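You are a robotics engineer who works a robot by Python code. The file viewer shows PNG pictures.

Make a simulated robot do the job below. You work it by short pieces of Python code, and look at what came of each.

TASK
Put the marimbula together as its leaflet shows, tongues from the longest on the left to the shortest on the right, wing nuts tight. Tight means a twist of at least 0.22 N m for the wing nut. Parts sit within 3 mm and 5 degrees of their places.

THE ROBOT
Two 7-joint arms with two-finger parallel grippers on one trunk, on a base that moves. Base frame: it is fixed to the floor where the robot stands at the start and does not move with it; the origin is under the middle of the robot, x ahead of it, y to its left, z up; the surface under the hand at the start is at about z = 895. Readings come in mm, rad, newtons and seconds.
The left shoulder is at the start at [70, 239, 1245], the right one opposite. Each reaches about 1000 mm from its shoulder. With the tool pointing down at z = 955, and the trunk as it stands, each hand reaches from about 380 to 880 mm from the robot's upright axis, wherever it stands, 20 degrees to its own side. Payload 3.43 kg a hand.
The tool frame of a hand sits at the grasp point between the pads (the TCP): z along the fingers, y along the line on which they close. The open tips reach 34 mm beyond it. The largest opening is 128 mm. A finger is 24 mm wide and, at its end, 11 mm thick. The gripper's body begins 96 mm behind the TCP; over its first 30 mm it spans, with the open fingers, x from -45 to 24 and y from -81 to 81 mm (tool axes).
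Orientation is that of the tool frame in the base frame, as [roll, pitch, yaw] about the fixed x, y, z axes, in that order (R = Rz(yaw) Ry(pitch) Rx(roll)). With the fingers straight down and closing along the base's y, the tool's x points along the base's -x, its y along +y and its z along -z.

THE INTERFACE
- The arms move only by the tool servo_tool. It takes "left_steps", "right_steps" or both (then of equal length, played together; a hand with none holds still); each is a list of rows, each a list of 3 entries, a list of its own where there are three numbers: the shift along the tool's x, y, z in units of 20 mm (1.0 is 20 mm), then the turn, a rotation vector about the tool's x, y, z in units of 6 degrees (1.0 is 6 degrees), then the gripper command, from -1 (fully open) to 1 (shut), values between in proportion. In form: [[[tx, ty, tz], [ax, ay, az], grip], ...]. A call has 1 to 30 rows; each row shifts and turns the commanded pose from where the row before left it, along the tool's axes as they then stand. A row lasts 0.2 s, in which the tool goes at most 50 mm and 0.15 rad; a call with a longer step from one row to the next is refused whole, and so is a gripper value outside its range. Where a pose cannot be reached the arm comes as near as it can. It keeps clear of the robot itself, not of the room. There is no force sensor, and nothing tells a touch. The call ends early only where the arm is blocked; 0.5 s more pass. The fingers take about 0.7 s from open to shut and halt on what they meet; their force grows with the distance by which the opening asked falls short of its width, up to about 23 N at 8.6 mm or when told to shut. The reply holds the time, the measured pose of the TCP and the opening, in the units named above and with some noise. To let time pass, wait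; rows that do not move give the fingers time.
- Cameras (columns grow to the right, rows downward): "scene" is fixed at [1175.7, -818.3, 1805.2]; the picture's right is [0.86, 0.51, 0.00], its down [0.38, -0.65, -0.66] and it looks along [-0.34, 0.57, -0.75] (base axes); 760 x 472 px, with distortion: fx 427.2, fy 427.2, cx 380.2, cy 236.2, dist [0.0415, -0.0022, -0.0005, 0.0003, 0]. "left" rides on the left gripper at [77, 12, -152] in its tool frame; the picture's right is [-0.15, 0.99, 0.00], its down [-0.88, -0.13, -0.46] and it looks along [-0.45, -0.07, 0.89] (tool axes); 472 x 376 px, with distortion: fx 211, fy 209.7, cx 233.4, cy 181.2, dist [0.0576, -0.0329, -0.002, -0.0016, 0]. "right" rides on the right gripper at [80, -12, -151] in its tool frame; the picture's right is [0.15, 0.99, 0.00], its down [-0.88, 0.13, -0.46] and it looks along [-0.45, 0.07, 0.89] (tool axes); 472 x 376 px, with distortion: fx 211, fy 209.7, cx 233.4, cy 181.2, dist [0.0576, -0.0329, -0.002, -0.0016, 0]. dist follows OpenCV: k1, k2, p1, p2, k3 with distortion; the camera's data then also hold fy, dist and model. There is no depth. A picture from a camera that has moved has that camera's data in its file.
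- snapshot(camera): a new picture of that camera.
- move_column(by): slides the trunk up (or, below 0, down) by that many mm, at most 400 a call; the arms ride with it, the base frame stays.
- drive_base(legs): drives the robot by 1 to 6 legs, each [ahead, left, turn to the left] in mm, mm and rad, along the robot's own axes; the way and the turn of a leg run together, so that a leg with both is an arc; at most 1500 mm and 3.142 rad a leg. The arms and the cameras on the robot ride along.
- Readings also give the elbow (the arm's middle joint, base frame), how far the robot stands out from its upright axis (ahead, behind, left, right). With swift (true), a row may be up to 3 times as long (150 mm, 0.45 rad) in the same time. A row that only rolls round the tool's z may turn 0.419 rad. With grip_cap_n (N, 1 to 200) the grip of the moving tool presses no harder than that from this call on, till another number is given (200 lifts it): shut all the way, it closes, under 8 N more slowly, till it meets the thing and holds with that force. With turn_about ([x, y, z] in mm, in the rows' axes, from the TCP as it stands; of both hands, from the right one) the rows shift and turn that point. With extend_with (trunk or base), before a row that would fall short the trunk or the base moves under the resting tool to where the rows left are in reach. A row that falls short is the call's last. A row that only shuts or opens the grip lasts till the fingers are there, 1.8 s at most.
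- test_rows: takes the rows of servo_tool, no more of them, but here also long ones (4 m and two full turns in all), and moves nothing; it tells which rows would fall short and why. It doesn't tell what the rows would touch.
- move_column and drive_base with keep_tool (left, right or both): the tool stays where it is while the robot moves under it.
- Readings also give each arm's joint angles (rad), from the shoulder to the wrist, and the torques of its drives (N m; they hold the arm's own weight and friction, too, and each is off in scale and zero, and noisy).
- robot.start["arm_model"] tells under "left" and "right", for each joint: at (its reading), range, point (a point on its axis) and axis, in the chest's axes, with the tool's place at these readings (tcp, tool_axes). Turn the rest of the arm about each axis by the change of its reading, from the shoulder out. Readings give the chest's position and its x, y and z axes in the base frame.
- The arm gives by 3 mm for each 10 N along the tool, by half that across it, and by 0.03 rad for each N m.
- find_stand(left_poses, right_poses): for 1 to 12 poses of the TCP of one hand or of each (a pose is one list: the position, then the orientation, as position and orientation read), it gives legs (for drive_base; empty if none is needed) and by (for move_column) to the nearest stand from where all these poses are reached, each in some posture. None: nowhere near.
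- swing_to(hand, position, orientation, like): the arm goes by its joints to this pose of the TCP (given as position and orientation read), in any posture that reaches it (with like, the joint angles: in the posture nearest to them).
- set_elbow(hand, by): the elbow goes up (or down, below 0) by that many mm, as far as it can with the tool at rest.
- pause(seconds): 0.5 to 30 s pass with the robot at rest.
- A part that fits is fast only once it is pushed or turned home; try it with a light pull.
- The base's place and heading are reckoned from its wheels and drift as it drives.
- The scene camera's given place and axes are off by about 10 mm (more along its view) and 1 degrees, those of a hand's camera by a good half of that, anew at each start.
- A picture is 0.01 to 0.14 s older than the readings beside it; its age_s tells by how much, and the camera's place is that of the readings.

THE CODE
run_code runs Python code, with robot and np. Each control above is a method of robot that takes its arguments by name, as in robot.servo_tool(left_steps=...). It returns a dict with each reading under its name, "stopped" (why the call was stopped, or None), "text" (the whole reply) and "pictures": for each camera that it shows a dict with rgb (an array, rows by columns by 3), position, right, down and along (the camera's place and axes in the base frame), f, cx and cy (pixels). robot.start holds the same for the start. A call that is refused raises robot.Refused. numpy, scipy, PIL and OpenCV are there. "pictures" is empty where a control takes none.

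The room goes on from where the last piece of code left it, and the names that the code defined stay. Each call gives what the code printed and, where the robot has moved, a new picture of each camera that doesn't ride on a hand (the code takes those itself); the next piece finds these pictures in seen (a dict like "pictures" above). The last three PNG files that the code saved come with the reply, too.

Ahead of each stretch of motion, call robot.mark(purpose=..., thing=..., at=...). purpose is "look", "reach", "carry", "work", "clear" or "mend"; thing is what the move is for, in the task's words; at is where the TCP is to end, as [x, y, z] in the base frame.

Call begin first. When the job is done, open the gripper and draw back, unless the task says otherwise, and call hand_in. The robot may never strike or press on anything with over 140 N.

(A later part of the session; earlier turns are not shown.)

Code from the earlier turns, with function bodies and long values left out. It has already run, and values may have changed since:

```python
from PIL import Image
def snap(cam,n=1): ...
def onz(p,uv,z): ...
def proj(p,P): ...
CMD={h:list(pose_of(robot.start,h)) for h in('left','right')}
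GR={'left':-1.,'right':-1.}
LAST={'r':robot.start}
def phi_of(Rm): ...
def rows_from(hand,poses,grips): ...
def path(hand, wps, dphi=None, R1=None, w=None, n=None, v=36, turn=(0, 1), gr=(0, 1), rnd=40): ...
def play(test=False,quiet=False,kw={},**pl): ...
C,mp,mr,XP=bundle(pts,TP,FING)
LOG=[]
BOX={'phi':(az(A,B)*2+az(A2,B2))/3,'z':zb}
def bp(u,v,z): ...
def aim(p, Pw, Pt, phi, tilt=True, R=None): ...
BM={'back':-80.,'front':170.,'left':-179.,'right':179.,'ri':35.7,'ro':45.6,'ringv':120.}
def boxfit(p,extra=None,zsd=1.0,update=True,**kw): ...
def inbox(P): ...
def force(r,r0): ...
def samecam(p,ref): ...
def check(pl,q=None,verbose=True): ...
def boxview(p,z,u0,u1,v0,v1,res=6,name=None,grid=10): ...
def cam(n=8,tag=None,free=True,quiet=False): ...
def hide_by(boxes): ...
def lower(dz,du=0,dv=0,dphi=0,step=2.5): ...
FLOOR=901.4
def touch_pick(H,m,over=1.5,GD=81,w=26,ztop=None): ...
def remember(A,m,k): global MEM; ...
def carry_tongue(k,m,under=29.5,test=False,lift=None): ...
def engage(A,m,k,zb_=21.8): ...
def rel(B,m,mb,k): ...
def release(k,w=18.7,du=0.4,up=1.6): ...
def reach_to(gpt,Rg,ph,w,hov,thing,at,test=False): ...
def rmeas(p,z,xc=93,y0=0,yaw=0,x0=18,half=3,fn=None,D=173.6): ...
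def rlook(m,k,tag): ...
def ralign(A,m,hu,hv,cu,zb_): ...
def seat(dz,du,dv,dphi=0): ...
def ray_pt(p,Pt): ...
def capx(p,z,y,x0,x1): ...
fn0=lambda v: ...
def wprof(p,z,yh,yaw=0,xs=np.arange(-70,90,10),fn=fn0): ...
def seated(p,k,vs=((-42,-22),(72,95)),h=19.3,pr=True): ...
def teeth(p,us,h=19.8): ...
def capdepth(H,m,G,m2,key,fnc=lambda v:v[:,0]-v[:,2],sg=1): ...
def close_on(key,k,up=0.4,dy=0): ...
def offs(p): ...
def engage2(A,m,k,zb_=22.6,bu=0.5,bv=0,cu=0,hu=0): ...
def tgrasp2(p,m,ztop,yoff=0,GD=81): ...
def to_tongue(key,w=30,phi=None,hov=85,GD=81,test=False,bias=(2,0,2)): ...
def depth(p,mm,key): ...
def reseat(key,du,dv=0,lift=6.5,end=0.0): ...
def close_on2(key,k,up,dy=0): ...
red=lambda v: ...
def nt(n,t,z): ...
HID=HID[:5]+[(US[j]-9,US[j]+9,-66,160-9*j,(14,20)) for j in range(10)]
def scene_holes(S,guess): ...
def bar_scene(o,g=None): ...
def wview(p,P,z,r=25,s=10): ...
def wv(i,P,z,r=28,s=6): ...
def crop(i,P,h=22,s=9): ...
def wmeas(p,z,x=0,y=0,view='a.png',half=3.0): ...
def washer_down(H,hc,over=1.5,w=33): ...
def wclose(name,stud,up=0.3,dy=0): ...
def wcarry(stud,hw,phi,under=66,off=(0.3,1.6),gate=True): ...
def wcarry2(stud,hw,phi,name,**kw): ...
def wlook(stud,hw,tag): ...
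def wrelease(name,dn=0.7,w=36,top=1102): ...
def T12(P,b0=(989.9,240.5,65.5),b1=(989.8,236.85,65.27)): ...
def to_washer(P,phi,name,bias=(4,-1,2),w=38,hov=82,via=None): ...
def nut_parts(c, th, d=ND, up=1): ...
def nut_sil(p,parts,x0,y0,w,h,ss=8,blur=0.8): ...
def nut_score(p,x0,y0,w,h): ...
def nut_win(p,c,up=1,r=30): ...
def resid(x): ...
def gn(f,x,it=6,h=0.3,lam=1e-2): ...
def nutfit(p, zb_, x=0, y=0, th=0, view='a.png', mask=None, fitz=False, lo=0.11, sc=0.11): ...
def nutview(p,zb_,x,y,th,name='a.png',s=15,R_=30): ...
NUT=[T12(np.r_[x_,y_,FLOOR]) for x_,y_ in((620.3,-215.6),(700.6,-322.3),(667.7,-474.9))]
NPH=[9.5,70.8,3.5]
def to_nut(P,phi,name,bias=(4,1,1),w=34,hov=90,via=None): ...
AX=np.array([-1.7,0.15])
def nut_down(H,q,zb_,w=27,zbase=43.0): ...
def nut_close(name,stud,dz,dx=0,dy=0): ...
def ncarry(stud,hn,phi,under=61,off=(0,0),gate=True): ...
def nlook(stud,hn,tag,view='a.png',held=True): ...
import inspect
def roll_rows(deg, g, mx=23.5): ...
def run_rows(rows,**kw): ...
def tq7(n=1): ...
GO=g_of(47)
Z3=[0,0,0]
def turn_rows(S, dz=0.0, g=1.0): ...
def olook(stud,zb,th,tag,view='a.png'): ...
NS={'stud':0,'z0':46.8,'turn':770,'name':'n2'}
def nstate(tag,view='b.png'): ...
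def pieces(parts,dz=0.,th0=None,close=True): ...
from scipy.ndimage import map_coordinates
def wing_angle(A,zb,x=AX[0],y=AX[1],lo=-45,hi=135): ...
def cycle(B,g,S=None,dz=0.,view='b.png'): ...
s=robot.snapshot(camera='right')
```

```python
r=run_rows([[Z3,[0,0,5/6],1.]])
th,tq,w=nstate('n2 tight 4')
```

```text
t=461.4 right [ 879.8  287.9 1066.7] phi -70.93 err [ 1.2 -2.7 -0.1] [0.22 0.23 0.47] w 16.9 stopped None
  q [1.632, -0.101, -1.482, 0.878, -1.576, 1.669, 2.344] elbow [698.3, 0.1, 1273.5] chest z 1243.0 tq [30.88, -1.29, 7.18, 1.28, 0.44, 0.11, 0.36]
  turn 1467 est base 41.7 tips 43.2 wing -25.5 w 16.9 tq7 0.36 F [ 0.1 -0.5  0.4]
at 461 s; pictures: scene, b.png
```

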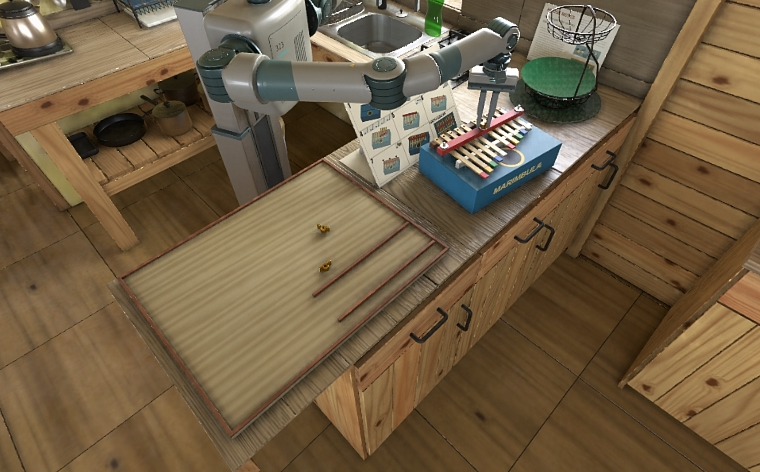

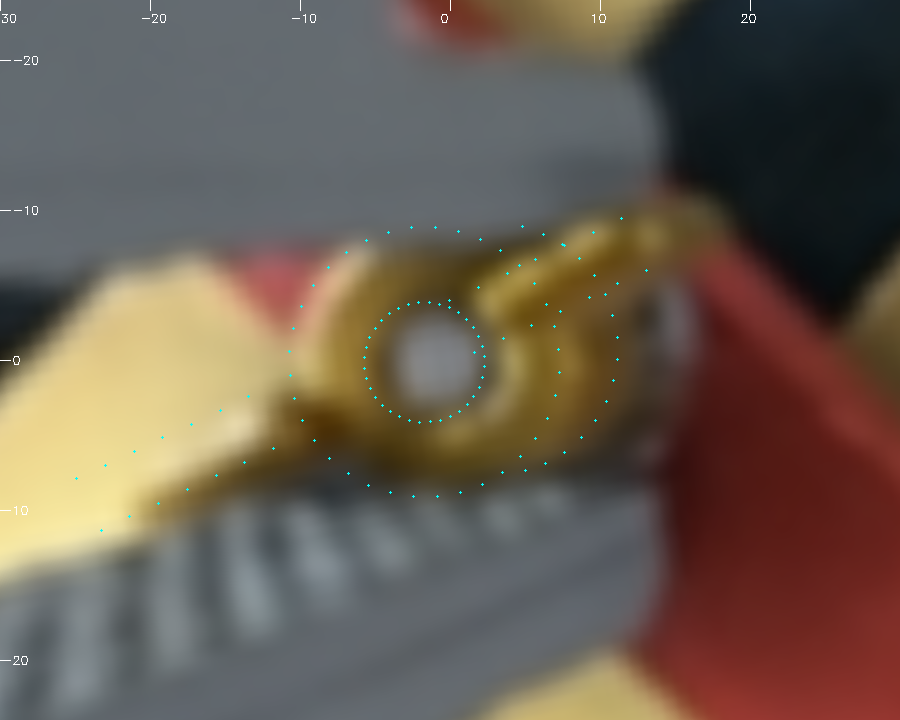

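```python
r=run_rows([[Z3,[0,0,1.],1.]]*2)
th,tq,w=nstate('n2 tight 5')
```

```text
t=462.3 right [ 879.9  287.9 1066.7] phi -82.68 err [ 1.3 -2.7 -0.1] [ 0.23 -0.01  0.72] w 16.8 stopped None
  q [1.623, -0.101, -1.457, 0.88, -1.6, 1.682, 2.55] elbow [693.8, 0.2, 1269.5] chest z 1240.3 tq [30.59, -2.29, 7.06, 1.43, 0.41, 0.17, 0.54]
  turn 1467 est base 41.7 tips 43.6 wing -27.5 w 16.8 tq7 0.54 F [ 0.5 -1.5  1. ]
at 462 s; pictures: scene, b.png
```

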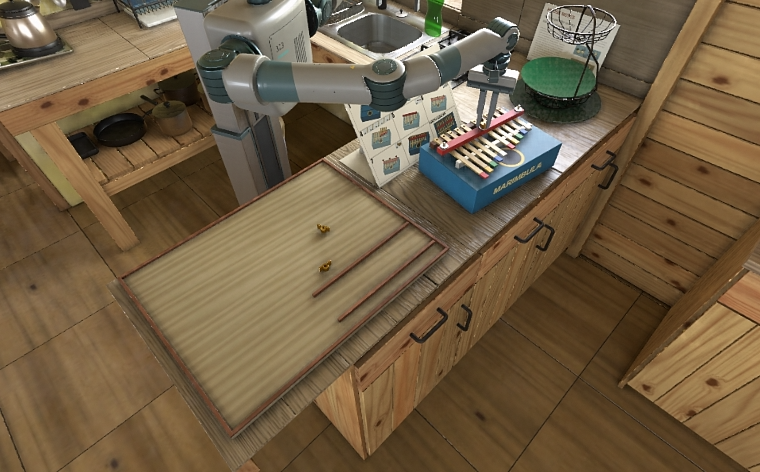

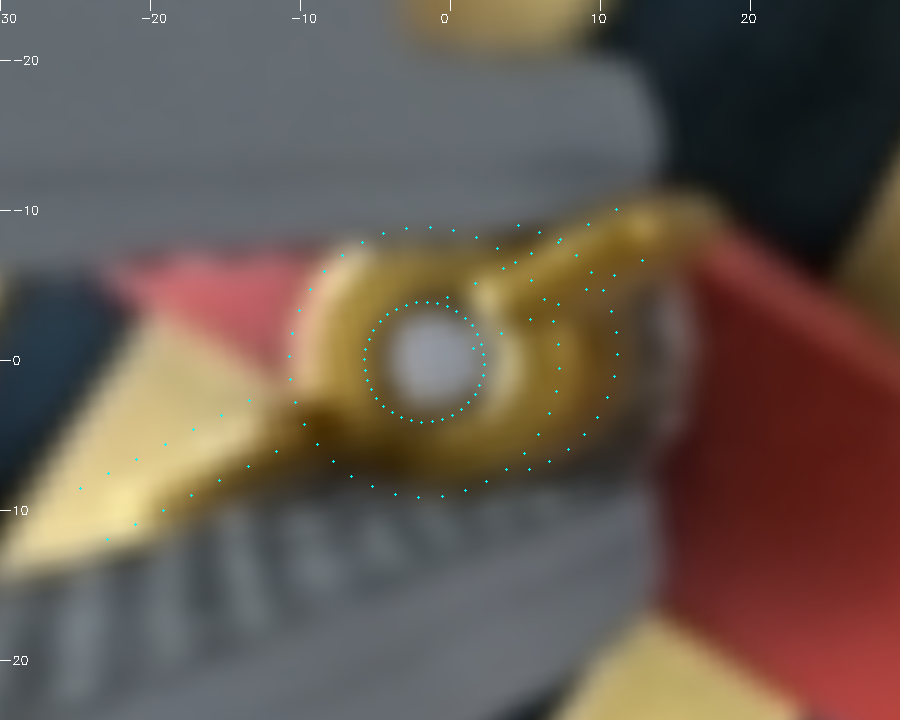

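```python
def nrelease(name,top=1104):
    p0,R0_=CMD['right']; robot.mark(purpose='clear',thing=name,at=[float(x) for x in np.r_[p0[:2],top]])
    zs_=[p0[2],p0[2]+6]+list(np.linspace(p0[2]+6,top,3)[1:])
    rows=rows_from('right',[(np.r_[p0[:2],z],R0_) for z in zs_],[GO]*len(zs_)); rows[0]=[Z3,Z3,GO]
    r=run_rows(rows); Rw=cam(16,tag=name+' released'); boxfit(Rw,None,hide=hide_by(HID)); return Rw
Rw=nrelease('wing nut (middle stud)')
Image.fromarray(Rw['rgb']).resize((1180,940),Image.LANCZOS).save('a.png')
S=samecam(snap('scene',4),C['S']); Image.fromarray(S['rgb'][40:230,300:620]).resize((1280,760),Image.LANCZOS).save('b.png')
print(HID)
```

```text
t=464.0 right [ 880.8  287.8 1104.9] phi -83.65 err [ 2.2 -2.8  0.9] [-0.07  0.08 -0.25] w 47.3 stopped None
  q [1.676, -0.117, -1.436, 0.836, -1.574, 1.728, 2.543] elbow [693.7, 7.7, 1286.9] chest z 1240.4 tq [31.56, -0.93, 6.57, 1.14, -0.1, 0.28, -0.06]
pose err [ 1.6 -4.   0.5] tilt [-0.02  0.11]
box [987.97 237.95 983.49  65.22] {'back': (18, 0.32, 0.39), 'front': (32, 0.04, 0.16), 'left': (8, -0.14, 0.1), 'right': (20, 0.0, 0.07), 'ri': (39, 0.04, 0.07), 'ro': (35, -0.03, 0.21)}
[(-157, 156, -66, -44, (0, 15)), (-160, -152, -4, 4, (0, 56)), (-4, 4, -4, 4, (0, 56)), (152, 160, -4, 4, (0, 56)), (-157, 156, 53, 68, (0, 19)), (-143, -125, -66, 160, (14, 20)), (-115, -97, -66, 151, (14, 20)), (-87, -69, -66, 142, (14, 20)), (-59, -41, -66, 133, (14, 20)), (-31, -13, -66, 124, (14, 20)), (13, 31, -66, 115, (14, 20)), (41, 59, -66, 106, (14, 20)), (69, 87, -66, 97, (14, 20)), (97, 115, -66, 88, (14, 20)), (125, 143, -66, 79, (14, 20)), (-168, 168, -13, 13, (19, 37))]
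at 464 s; pictures: scene, a.png, b.png
```

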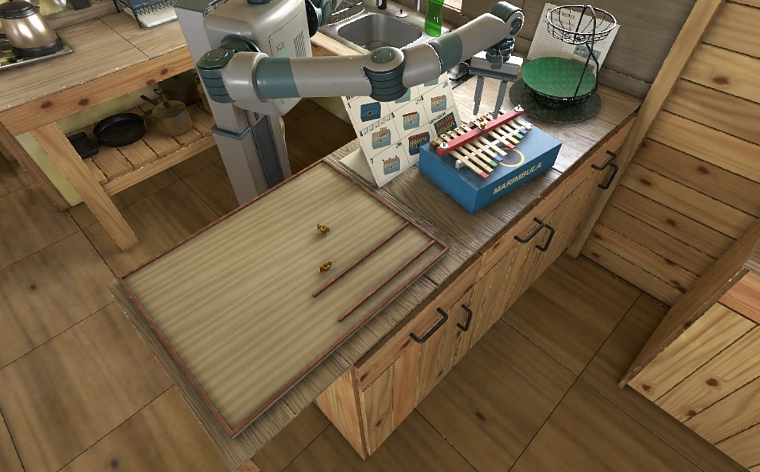

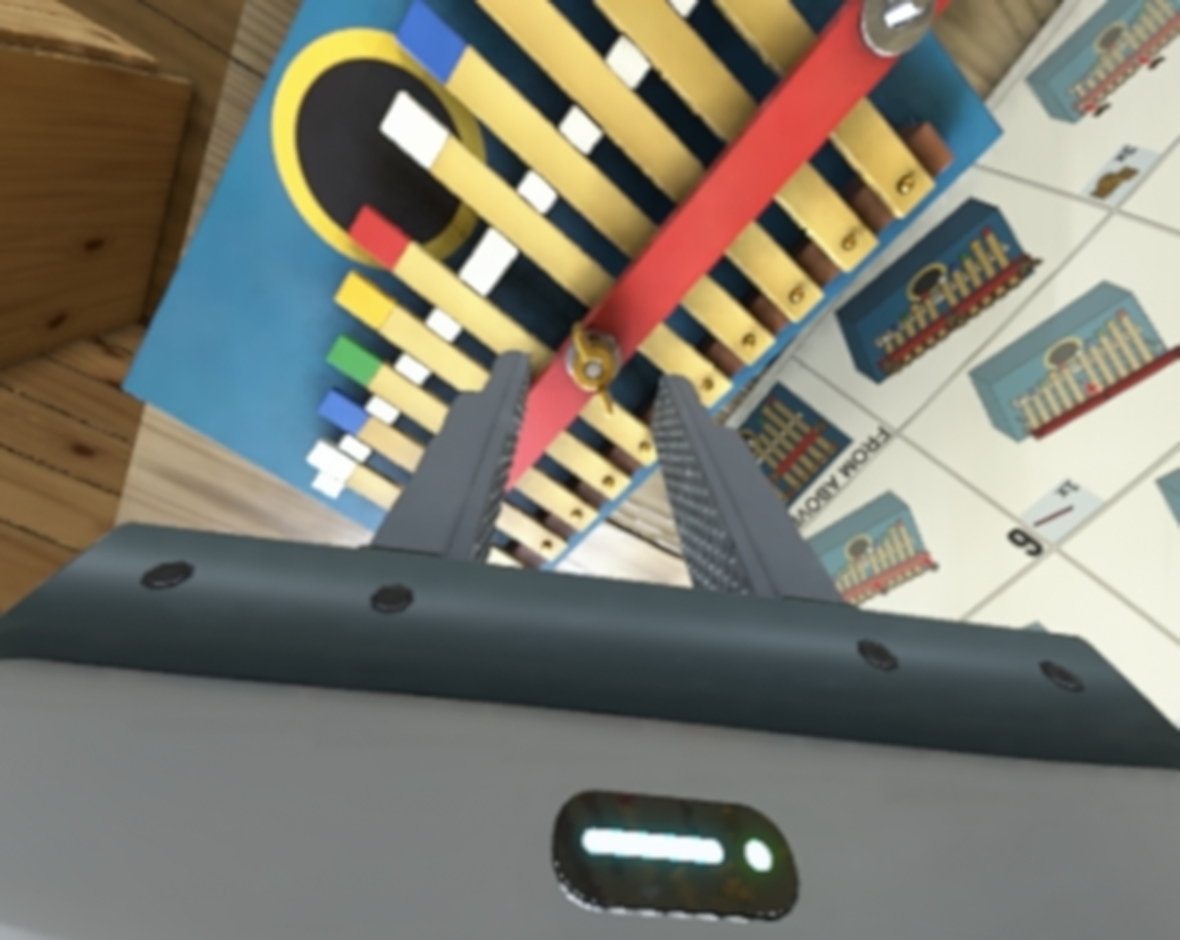

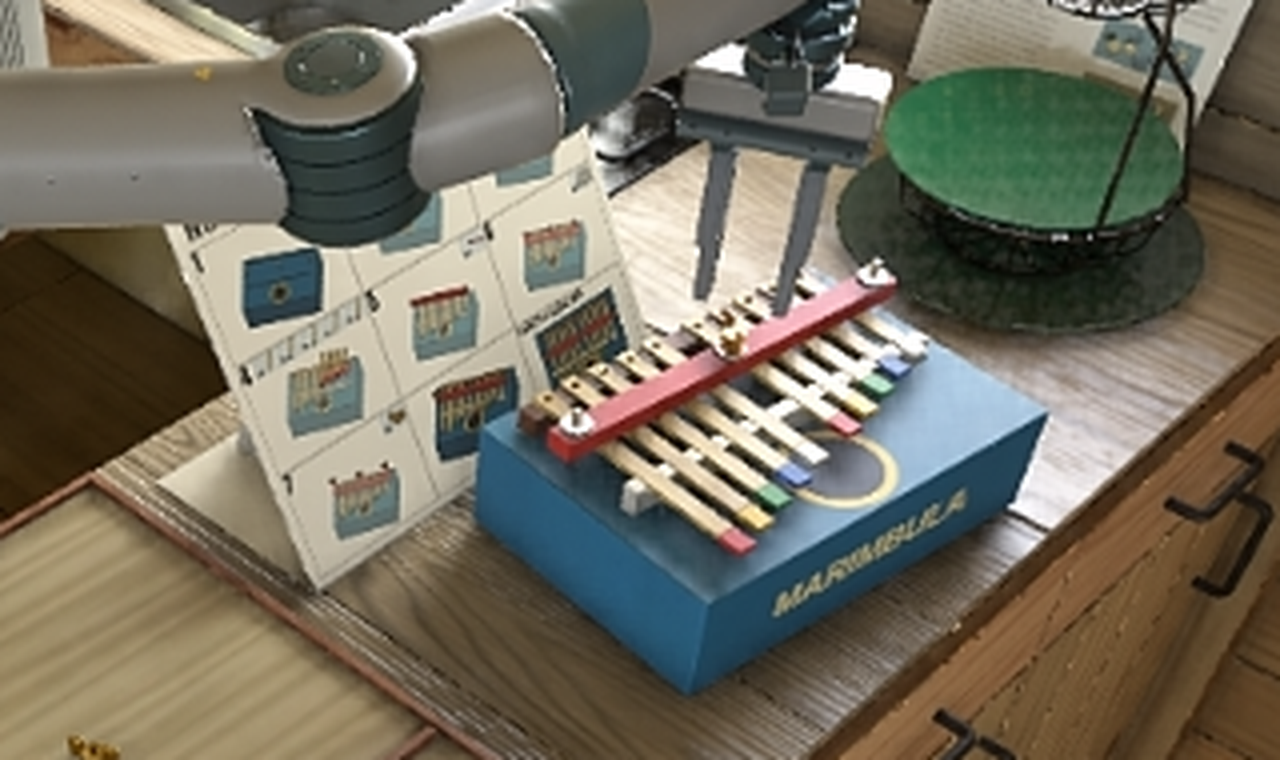

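```python
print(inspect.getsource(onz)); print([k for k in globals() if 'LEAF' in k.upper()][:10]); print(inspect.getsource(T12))
b0=onz(S,np.array([[379.5,187.0],[419,161.5]]),895.); 
b0n=np.array([T12(b) for b in b0]); print('bottom edge',[inbox(b).round(0) for b in b0n])
# left edge: perpendicular to the bottom edge, through pixel (342,97)
e=(b0[1]-b0[0]); e/=np.linalg.norm(e)
for px in([342,97],):
    best=min(((abs((onz(S,np.array([px],float),z)[0]-b0[0])@e),z) for z in np.arange(900,1400,2.)))
    Pq=onz(S,np.array([px],float),best[1])[0]; print(px,best,inbox(T12(Pq)).round(0))
```

```text
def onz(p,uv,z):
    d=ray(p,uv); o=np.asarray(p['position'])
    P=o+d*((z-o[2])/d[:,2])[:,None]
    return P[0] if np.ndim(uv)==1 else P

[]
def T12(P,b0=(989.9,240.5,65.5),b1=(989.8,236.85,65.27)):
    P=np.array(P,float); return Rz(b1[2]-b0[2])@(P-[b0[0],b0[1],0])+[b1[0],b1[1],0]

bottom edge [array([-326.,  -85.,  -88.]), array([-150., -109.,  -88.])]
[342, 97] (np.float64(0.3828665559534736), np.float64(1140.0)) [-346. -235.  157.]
at 464 s; pictures: none, as the robot has not moved
```

```python
def to_nut(P,phi,name,bias=(4,1,1),w=34,hov=90,via=None,rho=0,test=False):
    p0,R0_=CMD['right']; ub=inbox(p0)[0]
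    wps=([np.r_[p0[:2],1108]] if p0[2]<1098 else [])+([bp(min(-230,ub-80),20,1108)] if via is None else via)+[P+[0,0,hov]+bias]
    pl=path('right',wps,dphi=phi+rho-phi_of(R0_),w=w,turn=(0.0,1.0),gr=(0.15,0.8),rnd=45); tr,mg=check(pl)
    if mg<0.08 or test: print('not moved'); return None
    robot.mark(purpose='reach',thing=name,at=[float(x) for x in P+[0,0,43]])
    r=play(right=pl); H=cam(12,tag=name+' hover'); Pe,Re=H['tool']; ht=Re.T@(P-Pe); print(ht.round(1))
    return H,nutfit(H,ht[2],ht[0],ht[1],th=rho),ht[2]
def nut_down(H,q,zb_,w=27,zbase=43.0,rho=0):
    Pe,Re=H['tool']; Pw=Pe+Re@[q[0],q[1]-0.3,zb_]
    pos,Rm=aim(H,Pw,[AX[0],AX[1],zbase],phi_of(Re)-q[2]+rho); r0=LAST['r']
    pl=path('right',[pos+[0,0,25],pos],R1=Rm,v=15,w=w,turn=(0,0.5),rnd=10); tr,mg=check(pl)
    if mg<0.05: print('not moved'); return None
    r=play(right=pl); print('F',force(r,r0))
    G=cam(12,tag='nut pre'); Pe,Re=G['tool']; z=(Pe[2]-FLOOR); return G,nutfit(G,z,AX[0],AX[1],th=rho),z
def nut_close(name,stud,dz,dx=0,dy=0,rho=0):
    p0,R0_=CMD['right']; robot.mark(purpose='carry',thing=name,at=[float(x) for x in bp(stud,0,BOX['z']+89)])
    p1=p0-[0,0,dz]+dy*R0_[:,1]+dx*R0_[:,0]; r=play(right=([(p1,R0_)]*4,[GR['right']]*2+[1.,1.]))
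    Gg=cam(16,tag='nut gripped'); z=Gg['tool'][0][2]-FLOOR; return Gg,nutfit(Gg,z,AX[0],AX[1],th=rho),z
print(NUT,NPH,FLOOR)
BOX.update(ring=np.array([989.7,236.8,983.8]),z=983.8,phi=65.33)
res=to_nut(NUT[1],NPH[1]+0.3,'wing nut (left stud)',rho=20)
if res: H,q,zb_=res
```

```text
[array([ 618.372, -217.763,  901.4  ]), array([ 698.243, -324.784,  901.4  ]), array([ 664.731, -477.251,  901.4  ])] [9.5, 70.8, 3.5] 901.4
rows 24 end q [ 1.35  1.43 -1.35  2.06 -1.6   1.59 -0.84] margin J6 0.22 max step 0.21 elbow z 1218.0 1285.0
t=470.0 right [ 701.3 -326.   991.3] phi 91.04 err [-0.9 -2.2 -1.1] [ 0.06  0.09 -0.06] w 35.1 stopped None
  q [1.325, 1.424, -1.342, 2.058, -1.609, 1.574, -0.834] elbow [433.0, -532.7, 1228.3] chest z 1243.4 tq [12.98, 3.36, 8.67, 1.44, -0.14, 0.28, 0.08]
pose err [-1.5 -2.3 -1.4] tilt [0.06 0.1 ]
[ 1.2 -2.4 89.6]
nut in tool: x -1.43 y -2.75 angle 18.8 (base at z 89.6)
at 470 s; pictures: scene, a.png
```

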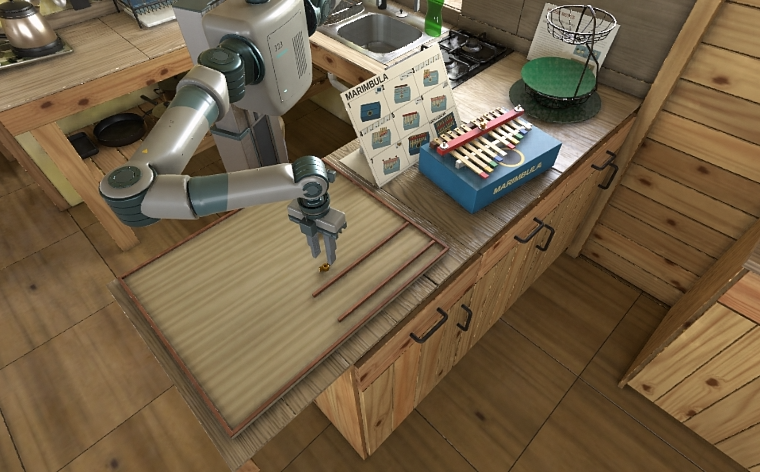

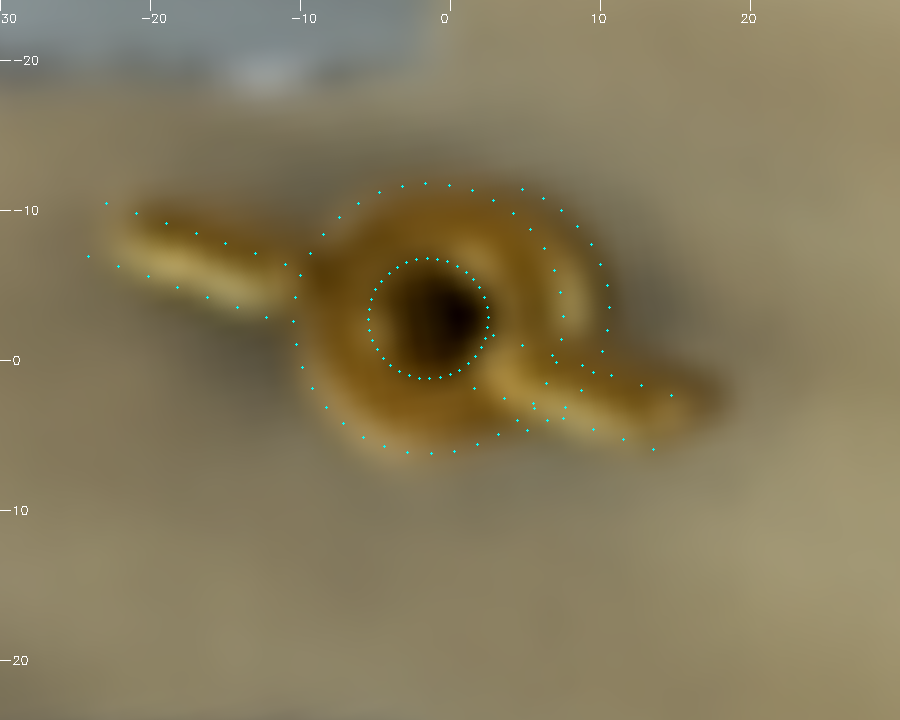

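```python
res=nut_down(H,q,zb_,rho=20,zbase=42.5)
if res: G,q2,z2=res
```

```text
rows 6 end q [ 1.25  1.42 -1.39  2.05 -1.68  1.47 -0.85] margin J6 0.44 max step 0.03 elbow z 1217.0 1225.0
t=471.8 right [ 698.5 -324.2  944. ] phi 92.02 err [-0.3 -0.7 -1.3] [ 0.17  0.37 -0.24] w 27.1 stopped None
  q [1.239, 1.421, -1.381, 2.051, -1.676, 1.473, -0.853] elbow [431.7, -530.7, 1218.7] chest z 1243.4 tq [12.55, 4.13, 9.01, 1.73, -0.08, 0.3, 0.02]
F [ 1.5  0.4 -1.1]
pose err [-1.7 -1.5 -0.5] tilt [0.08 0.3 ]
nut in tool: x -1.09 y 0.68 angle 20.0 (base at z 43.4)
at 472 s; pictures: scene, a.png
```

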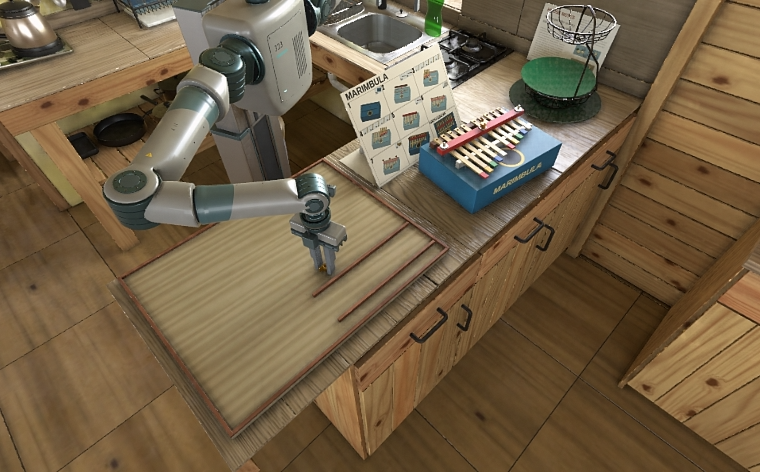

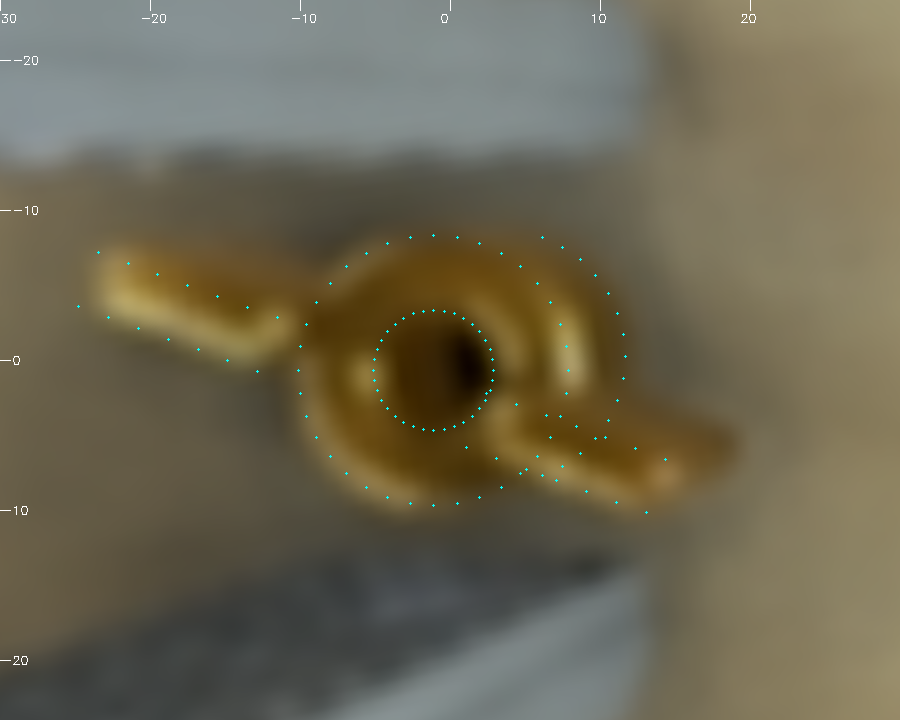

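```python
Gg,qn,zn=nut_close('wing nut (left stud)',-156,1.6,dx=0.5,dy=0.4,rho=20)
```

```text
t=473.0 right [ 697.9 -323.3  943.9] phi 92.02 err [-1.3 -0.3  0.2] [-0.28  0.11 -0.24] w 17.2 stopped None
  q [1.236, 1.415, -1.384, 2.058, -1.688, 1.473, -0.841] elbow [430.1, -527.4, 1219.3] chest z 1243.4 tq [12.42, 4.35, 8.76, 1.65, -0.15, 0.17, -0.07]
pose err [-1.9 -1.2 -1. ] tilt [-0.34  0.04]
nut in tool: x -1.92 y 0.72 angle 18.6 (base at z 41.2)
at 473 s; pictures: scene, a.png
```

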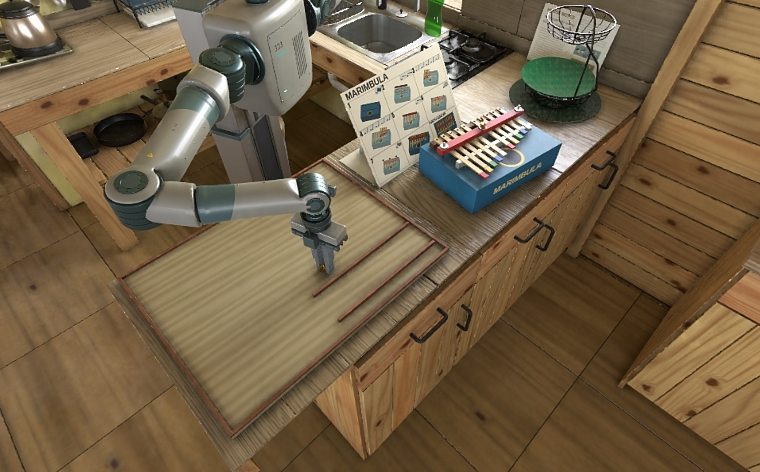

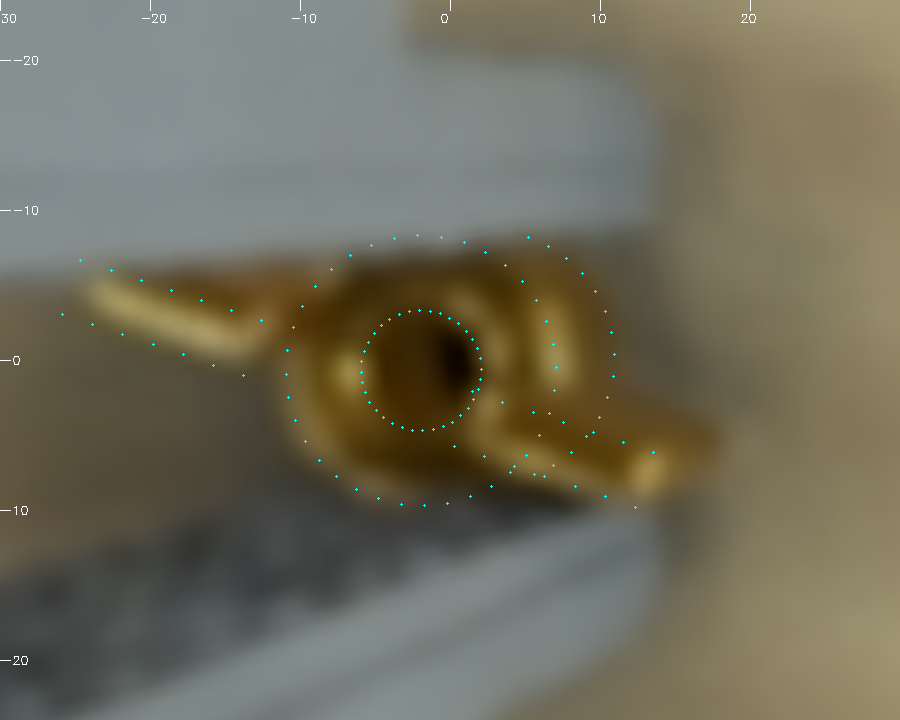

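```python
hn=np.array([-1.8,0.3,41.6])
for ph in (200,206,212):
    pl,mg=ncarry(-156,hn,ph,under=60,off=(-1.9,2.5))
```

```text
rows 19 end q [ 1.55  0.29 -1.33  1.55 -1.59  1.8  -2.12] margin J6 0.15 max step 0.13 elbow z 1220.0 1261.0
rows 19 end q [ 1.55  0.29 -1.33  1.55 -1.59  1.8  -2.22] margin J6 0.15 max step 0.14 elbow z 1220.0 1260.0
rows 20 end q [ 1.55  0.29 -1.33  1.55 -1.59  1.81 -2.33] margin J6 0.15 max step 0.14 elbow z 1220.0 1260.0
at 473 s; pictures: none, as the robot has not moved
```

```python
pl,mg=ncarry(-156,hn,235,under=60,off=(-1.9,2.5))
if mg>0.08:
    r=play(right=pl); r_free=r
    A,X=nlook(-156,hn,'nut1 hover')
    Image.fromarray(A['rgb']).resize((944,752),Image.LANCZOS).save('b.png')
```

```text
rows 23 end q [ 1.55  0.29 -1.33  1.54 -1.6   1.81 -2.73] margin J6 0.15 max step 0.14 elbow z 1219.0 1259.0
t=478.9 right [ 814.3  144.8 1084.3] phi -125.48 err [ 1.  -1.4 -1.6] [ 0.27 -0.01 -0.48] w 17.2 stopped None
  q [1.642, 0.319, -1.461, 1.56, -1.508, 1.696, -2.721] elbow [713.1, -179.1, 1275.1] chest z 1242.7 tq [28.69, -0.75, 9.55, 0.79, -0.06, 0.29, -0.08]
pose err [ 0.6 -1.5 -0.7] tilt [ 0.23 -0.02]
box [989.18 237.04 983.87  65.03] {'back': (12, -0.0, 0.09), 'front': (15, 0.0, 0.07)}
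nut du,dv,base [ 0.32  0.06 59.71] w 17.2 tq7 -0.08
at 479 s; pictures: scene, a.png, b.png
```

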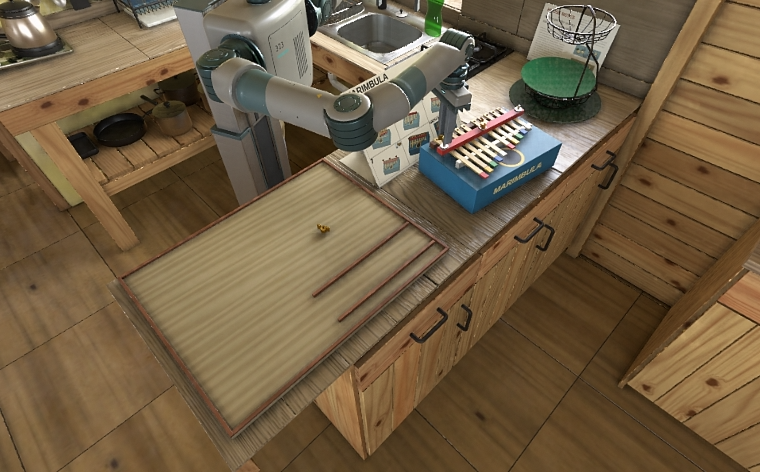

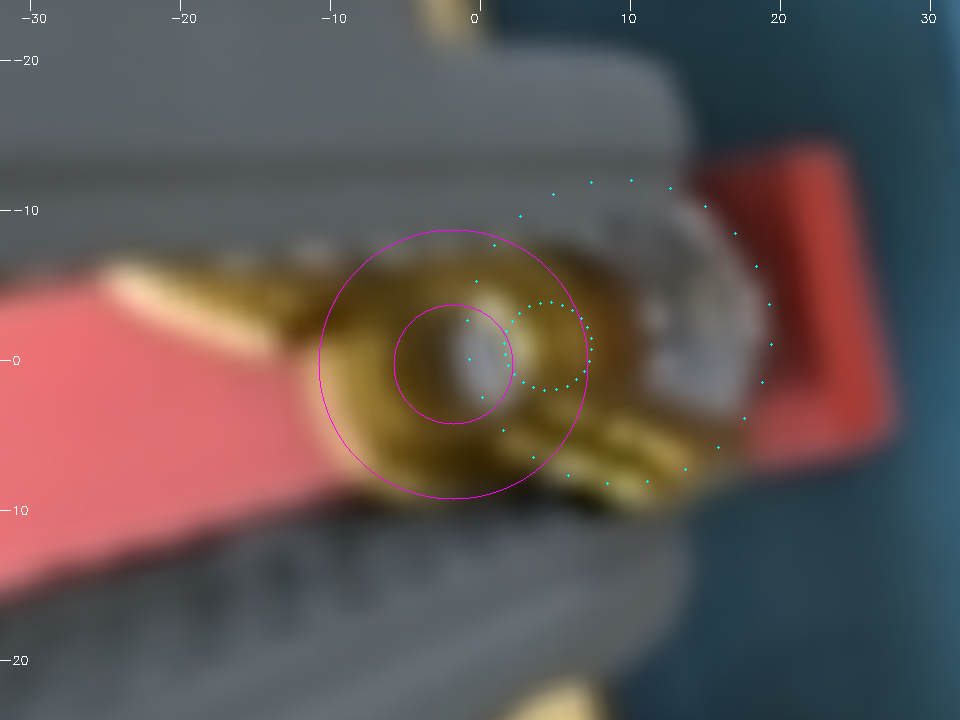

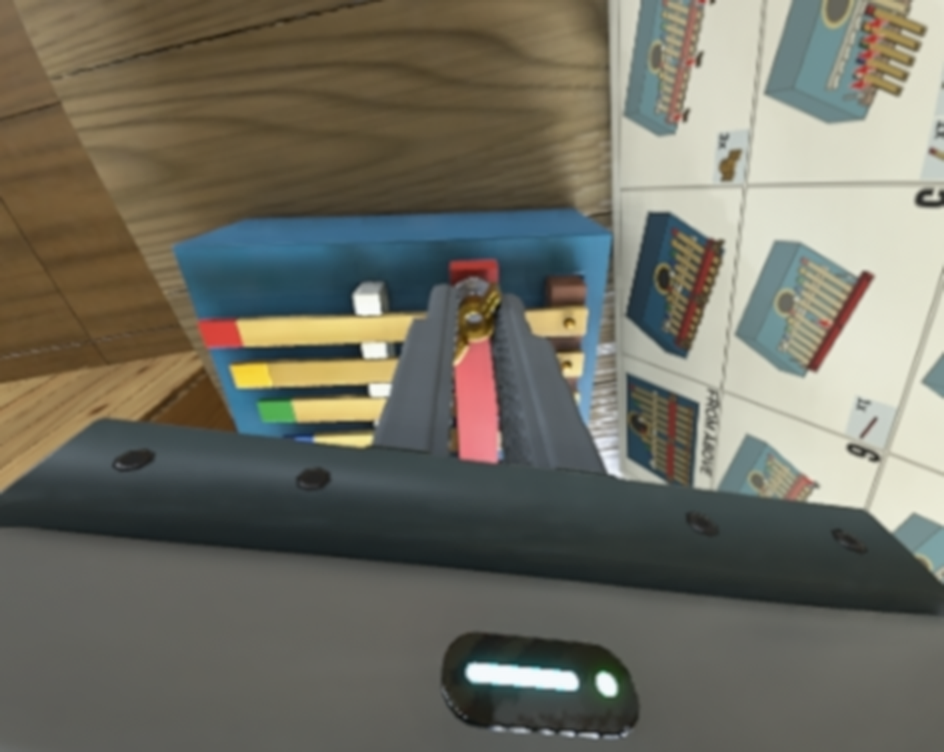

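```python
def prof_u(p,z,v0,v1,u0,u1):
    U=np.arange(u0,u1,0.25); V=np.linspace(v0,v1,9); out=[]
    for u in U:
        uv=proj(p,np.array([bp(u,v,BOX['z']+z) for v in V])); out.append([map_coordinates(p['f32'][...,k],[uv[:,1],uv[:,0]],order=1).mean() for k in range(3)])
    return U,np.array(out)
def edge_u(p,z,v0,v1,u0,u1):
    U,c=prof_u(p,z,v0,v1,u0,u1); from scipy.ndimage import gaussian_filter1d as gf
    d=np.linalg.norm(gf(c,3,axis=0,order=1),axis=1); k=d>0.7*d.max(); k&=np.abs(U-U[d.argmax()])<2; return round(float(np.average(U[k],weights=d[k]-0.7*d.max())),2),round(float(d.max()),2)
for v0,v1 in((-60,-30),(20,50),(80,120),(120,160)):
    print((v0,v1),edge_u(A,0,v0,v1,-200,-175))
```

```text
(-60, -30) (-192.5, 5.48)
(20, 50) (-192.19, 7.22)
(80, 120) (-191.81, 6.23)
(120, 160) (-187.8, 2.3)
at 479 s; pictures: none, as the robot has not moved
```

```python
print(BM)
W=[l for l in LOG if l['tag'] and 'released' in l['tag']]
print([l['tag'] for l in LOG[-60:]])
boxview(A,BOX['z']+36,-185,-125,-25,25,res=15,name='a.png',grid=5)
# the bar's end as seen earlier with a full box fit
keep=dict(BOX)
for l in W[-5:]:
    if 'box' in l:
        b=l['box']; BOX.update(ring=np.r_[b[:3]],z=b[2],phi=b[3])
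        try: print(l['tag'],inbox(l['position']).round(0),edge_u(l,36,-6,6,-178,-162))
        except Exception as e: print(e)
BOX.update(keep); print('now',inbox(A['position']).round(0),edge_u(A,36,-6,6,-178,-166))
```

```text
{'back': -79.95, 'front': 170.2, 'left': -180.0, 'right': 180.0, 'ri': 35.84, 'ro': 45.52, 'ringv': 120.0}
['washer A above', 'washer A above', 'washer A on', 'washer A on', 'washer A down', 'washer (right stud) released', 'after drive', 'washer (left stud) hover', 'washer pre', 'washer gripped', 'washer C over', 'washer C above', 'washer C above', 'washer C on', 'washer C down', 'washer (left stud) released', 'washer (middle stud) hover', 'washer pre', 'washer gripped', 'washer B over', 'washer B above', 'washer B on', 'washer B on', 'washer B down', 'washer (middle stud) released', 'wing nut (middle stud) hover', 'nut pre', 'nut gripped', 'nut M over', 'nut2 hover again', 'nut2 at tip', 'nut2 on tip', 'nut2 on tip 2', 'nut2 on tip 3', 'nut2 on tip 4', 'nut2 90', 'nut2 250', 'nut2 open 1', 'nut2 450', 'nut2 open 2', 'nut2 770', 'nut2 open 3', 'n2 880', 'n2 990', 'nut2 tip 1', 'n2 1262', 'n2 grip 1262', 'n2 1582', 'n2 seated', 'n2 tight 1', 'n2 tight grip', 'n2 tight 2', 'n2 tight 3', 'n2 tight 4', 'n2 tight 5', 'wing nut (middle stud) released', 'wing nut (left stud) hover', 'nut pre', 'nut gripped', 'nut1 hover']
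bar released [ 15. -12. 237.] (-175.87, 1.31)
Weights sum to zero, can't be normalized
washer (left stud) released [-169.  -71.  264.] (-168.09, 8.1)
washer (middle stud) released [-13. -68. 265.] (-172.82, 7.78)
wing nut (middle stud) released [-52.  49. 269.] (-163.49, 11.44)
now [-228.    1.  249.] (-175.12, 9.02)
at 479 s; pictures: a.png
```

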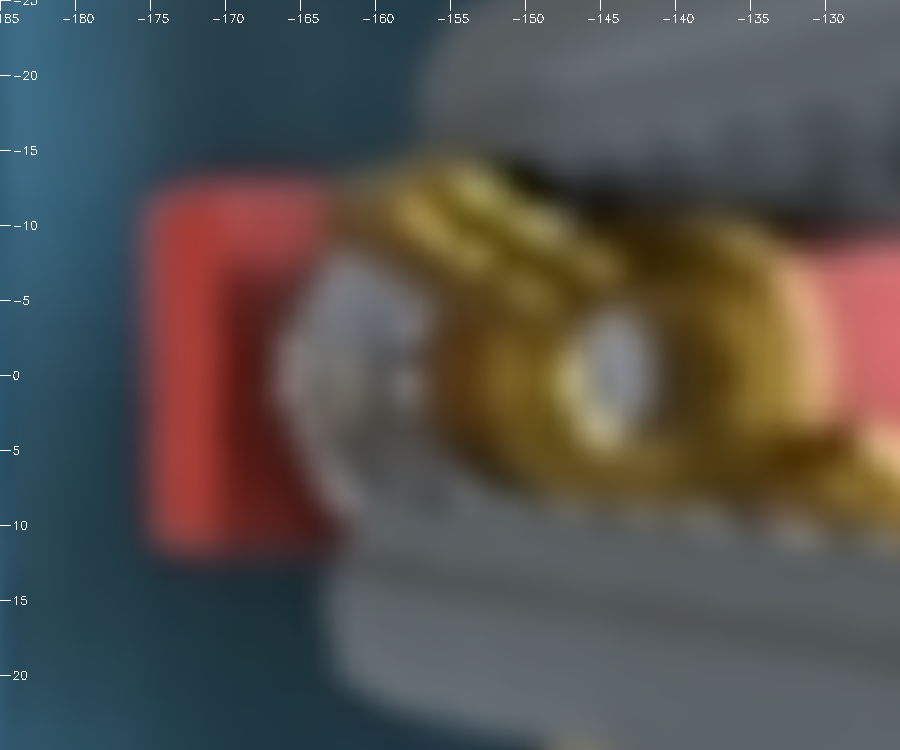

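```python
r=lower(7.7,step=2.6)
A,X=nlook(-156,hn,'nut1 on tip')
```

```text
t=479.9 right [ 814.   143.8 1078.9] phi -125.48 err [ 0.7 -2.4  0.7] [ 0.21 -0.1  -0.48] w 17.2 stopped None
  q [1.634, 0.323, -1.464, 1.566, -1.515, 1.691, -2.719] elbow [711.5, -181.7, 1273.5] chest z 1242.8 tq [27.53, -2.0, 8.06, 0.61, -0.03, 0.05, -0.04]
F [-0.8 -1.9  3.2]
pose err [ 0.2 -2.6  0.1] tilt [ 0.19 -0.09]
box [989.29 236.99 983.18  64.98] {'back': (12, -0.02, 0.15), 'front': (13, -0.0, 0.09)}
nut du,dv,base [-0.99  0.24 53.5 ] w 17.2 tq7 -0.04
at 480 s; pictures: scene, a.png
```

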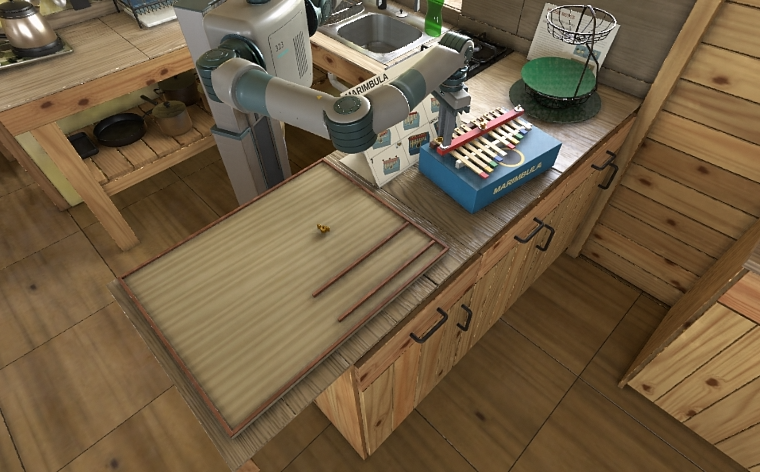

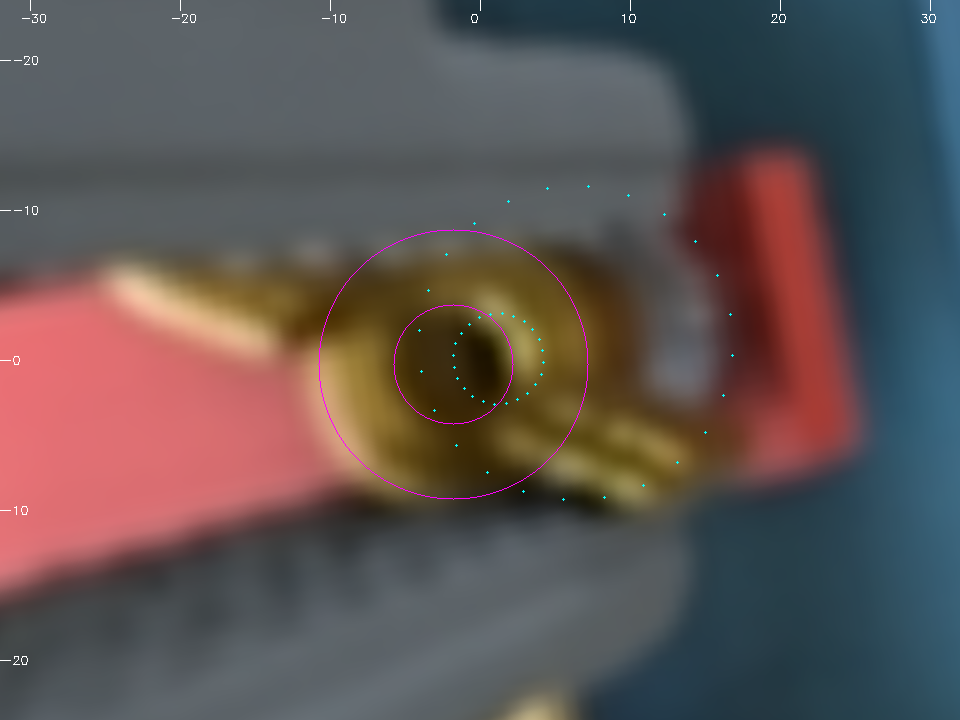

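```python
r=seat(3.5,1.0,-0.1); print('F total',force(r,r_free))
A,X=nlook(-156,hn,'nut1 on tip 2')
```

```text
t=481.2 right [ 815.   145.6 1074. ] phi -125.08 err [ 1.4 -1.6 -0.7] [ 0.11 -0.04 -0.08] w 17.2 stopped None
  q [1.628, 0.319, -1.468, 1.564, -1.52, 1.686, -2.726] elbow [712.9, -176.2, 1271.8] chest z 1242.7 tq [28.26, -0.39, 9.19, 1.31, 0.03, 0.25, -0.07]
F [ 2.   2.6 -2.7]
F total [1.1 0.8 0.4]
pose err [ 0.7 -1.8 -0.8] tilt [ 0.06 -0.07]
box [990.3  236.55 983.41  64.82] {'back': (12, -0.0, 0.14), 'front': (13, 0.01, 0.09)}
nut du,dv,base [ 0.53 -0.43 48.88] w 17.2 tq7 -0.07
at 481 s; pictures: scene, a.png
```

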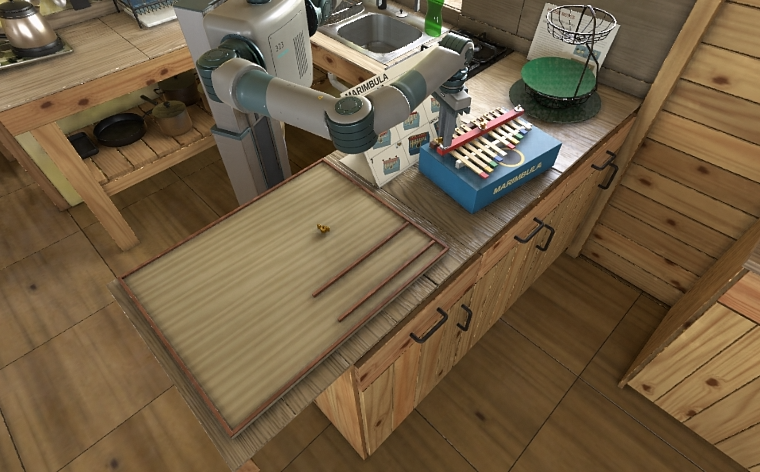

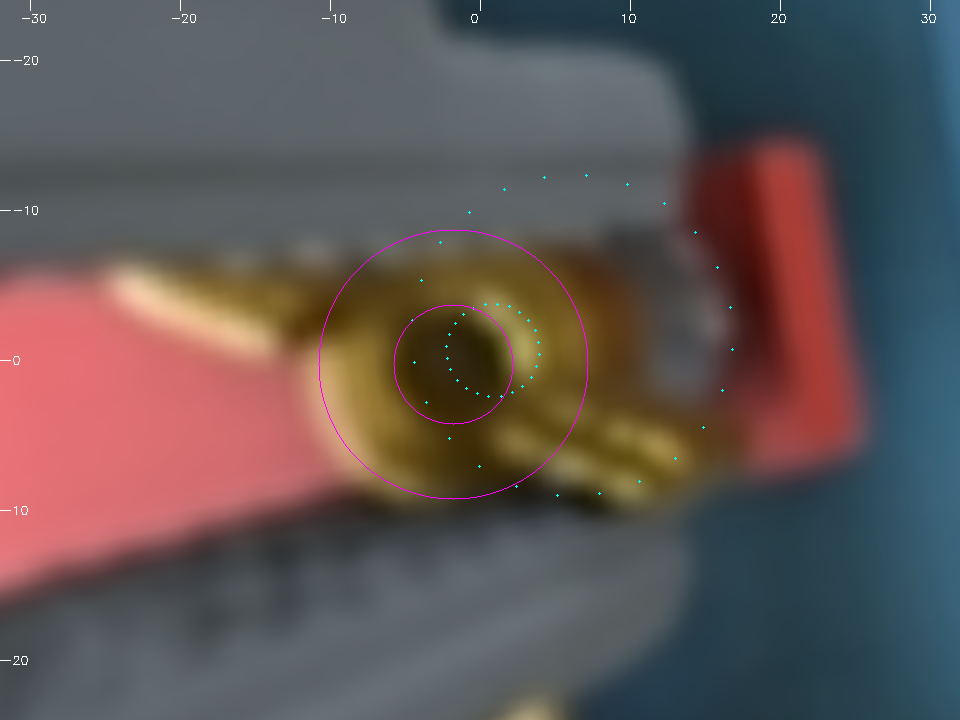

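```python
r=lower(4.8,du=-0.2,dv=0.1,step=2.4); print('F total',force(r,r_free))
A,X=nlook(-156,hn,'nut1 on thread')
```

```text
t=481.9 right [ 813.3  146.4 1071.1] phi -125.08 err [-0.3 -0.6  1.2] [ 0.16 -0.07 -0.08] w 16.9 stopped None
  q [1.623, 0.319, -1.47, 1.564, -1.525, 1.682, -2.728] elbow [716.1, -182.4, 1267.9] chest z 1242.8 tq [25.56, -0.64, 8.09, 1.26, 0.24, 0.71, 0.02]
F [0.7 0.  4.1]
F total [1.8 0.8 4.6]
pose err [-0.1 -1.2  1.6] tilt [ 0.18 -0.15]
box [988.97 237.09 984.11  64.87] {'back': (12, -0.01, 0.07), 'front': (13, 0.0, 0.05)}
nut du,dv,base [ 0.81 -0.02 45.84] w 16.9 tq7 0.02
at 482 s; pictures: scene, a.png
```

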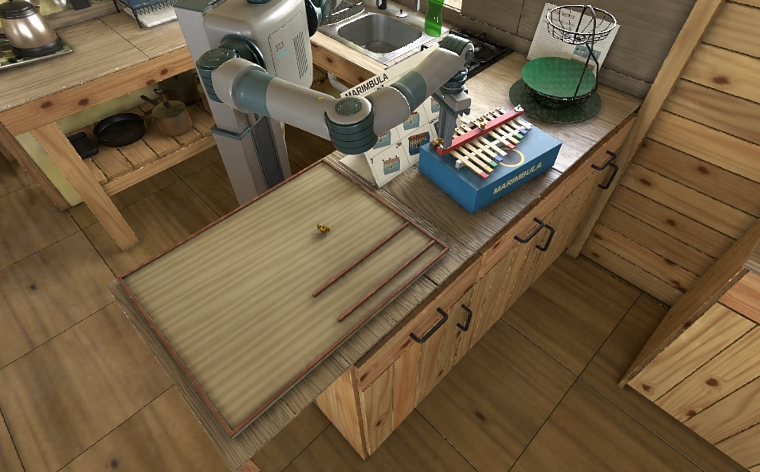

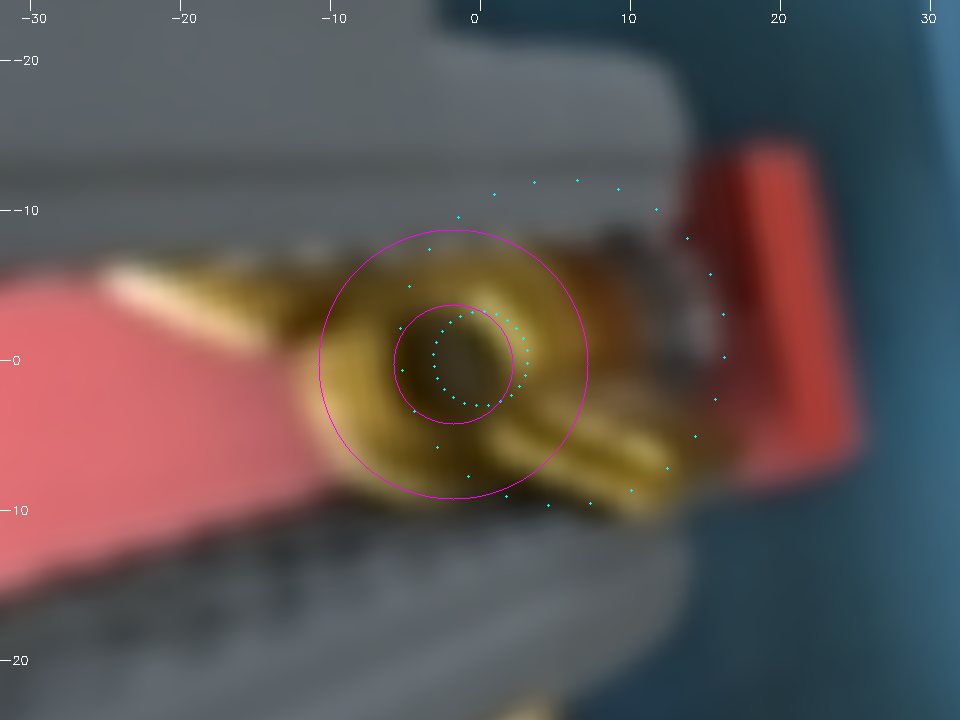

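```python
NS.update(stud=-156,z0=46.3,turn=0,name='n1')
robot.mark(purpose='work',thing='wing nut (left stud)',at=[float(x) for x in CMD['right'][0]-[0,0,3]])
r=run_rows(turn_rows(320,0.5)); NS['turn']+=320
th,tq,w=nstate('n1 320')
```

```text
t=485.4 right [ 815.   145.5 1070. ] phi -85.14 err [ 1.4 -1.5  0.6] [ 0.12 -0.08 -0.14] w 16.9 stopped None
  q [1.754, 0.321, -1.662, 1.562, -1.4, 1.534, 2.841] elbow [706.8, -182.8, 1313.4] chest z 1239.6 tq [27.69, -0.77, 8.05, 0.7, 0.08, 0.65, 0.06]
  turn 320 est base 45.2 tips 46.5 wing 19.4 w 16.9 tq7 0.06 F [0.2 0.8 2.3]
at 485 s; pictures: scene, b.png
```

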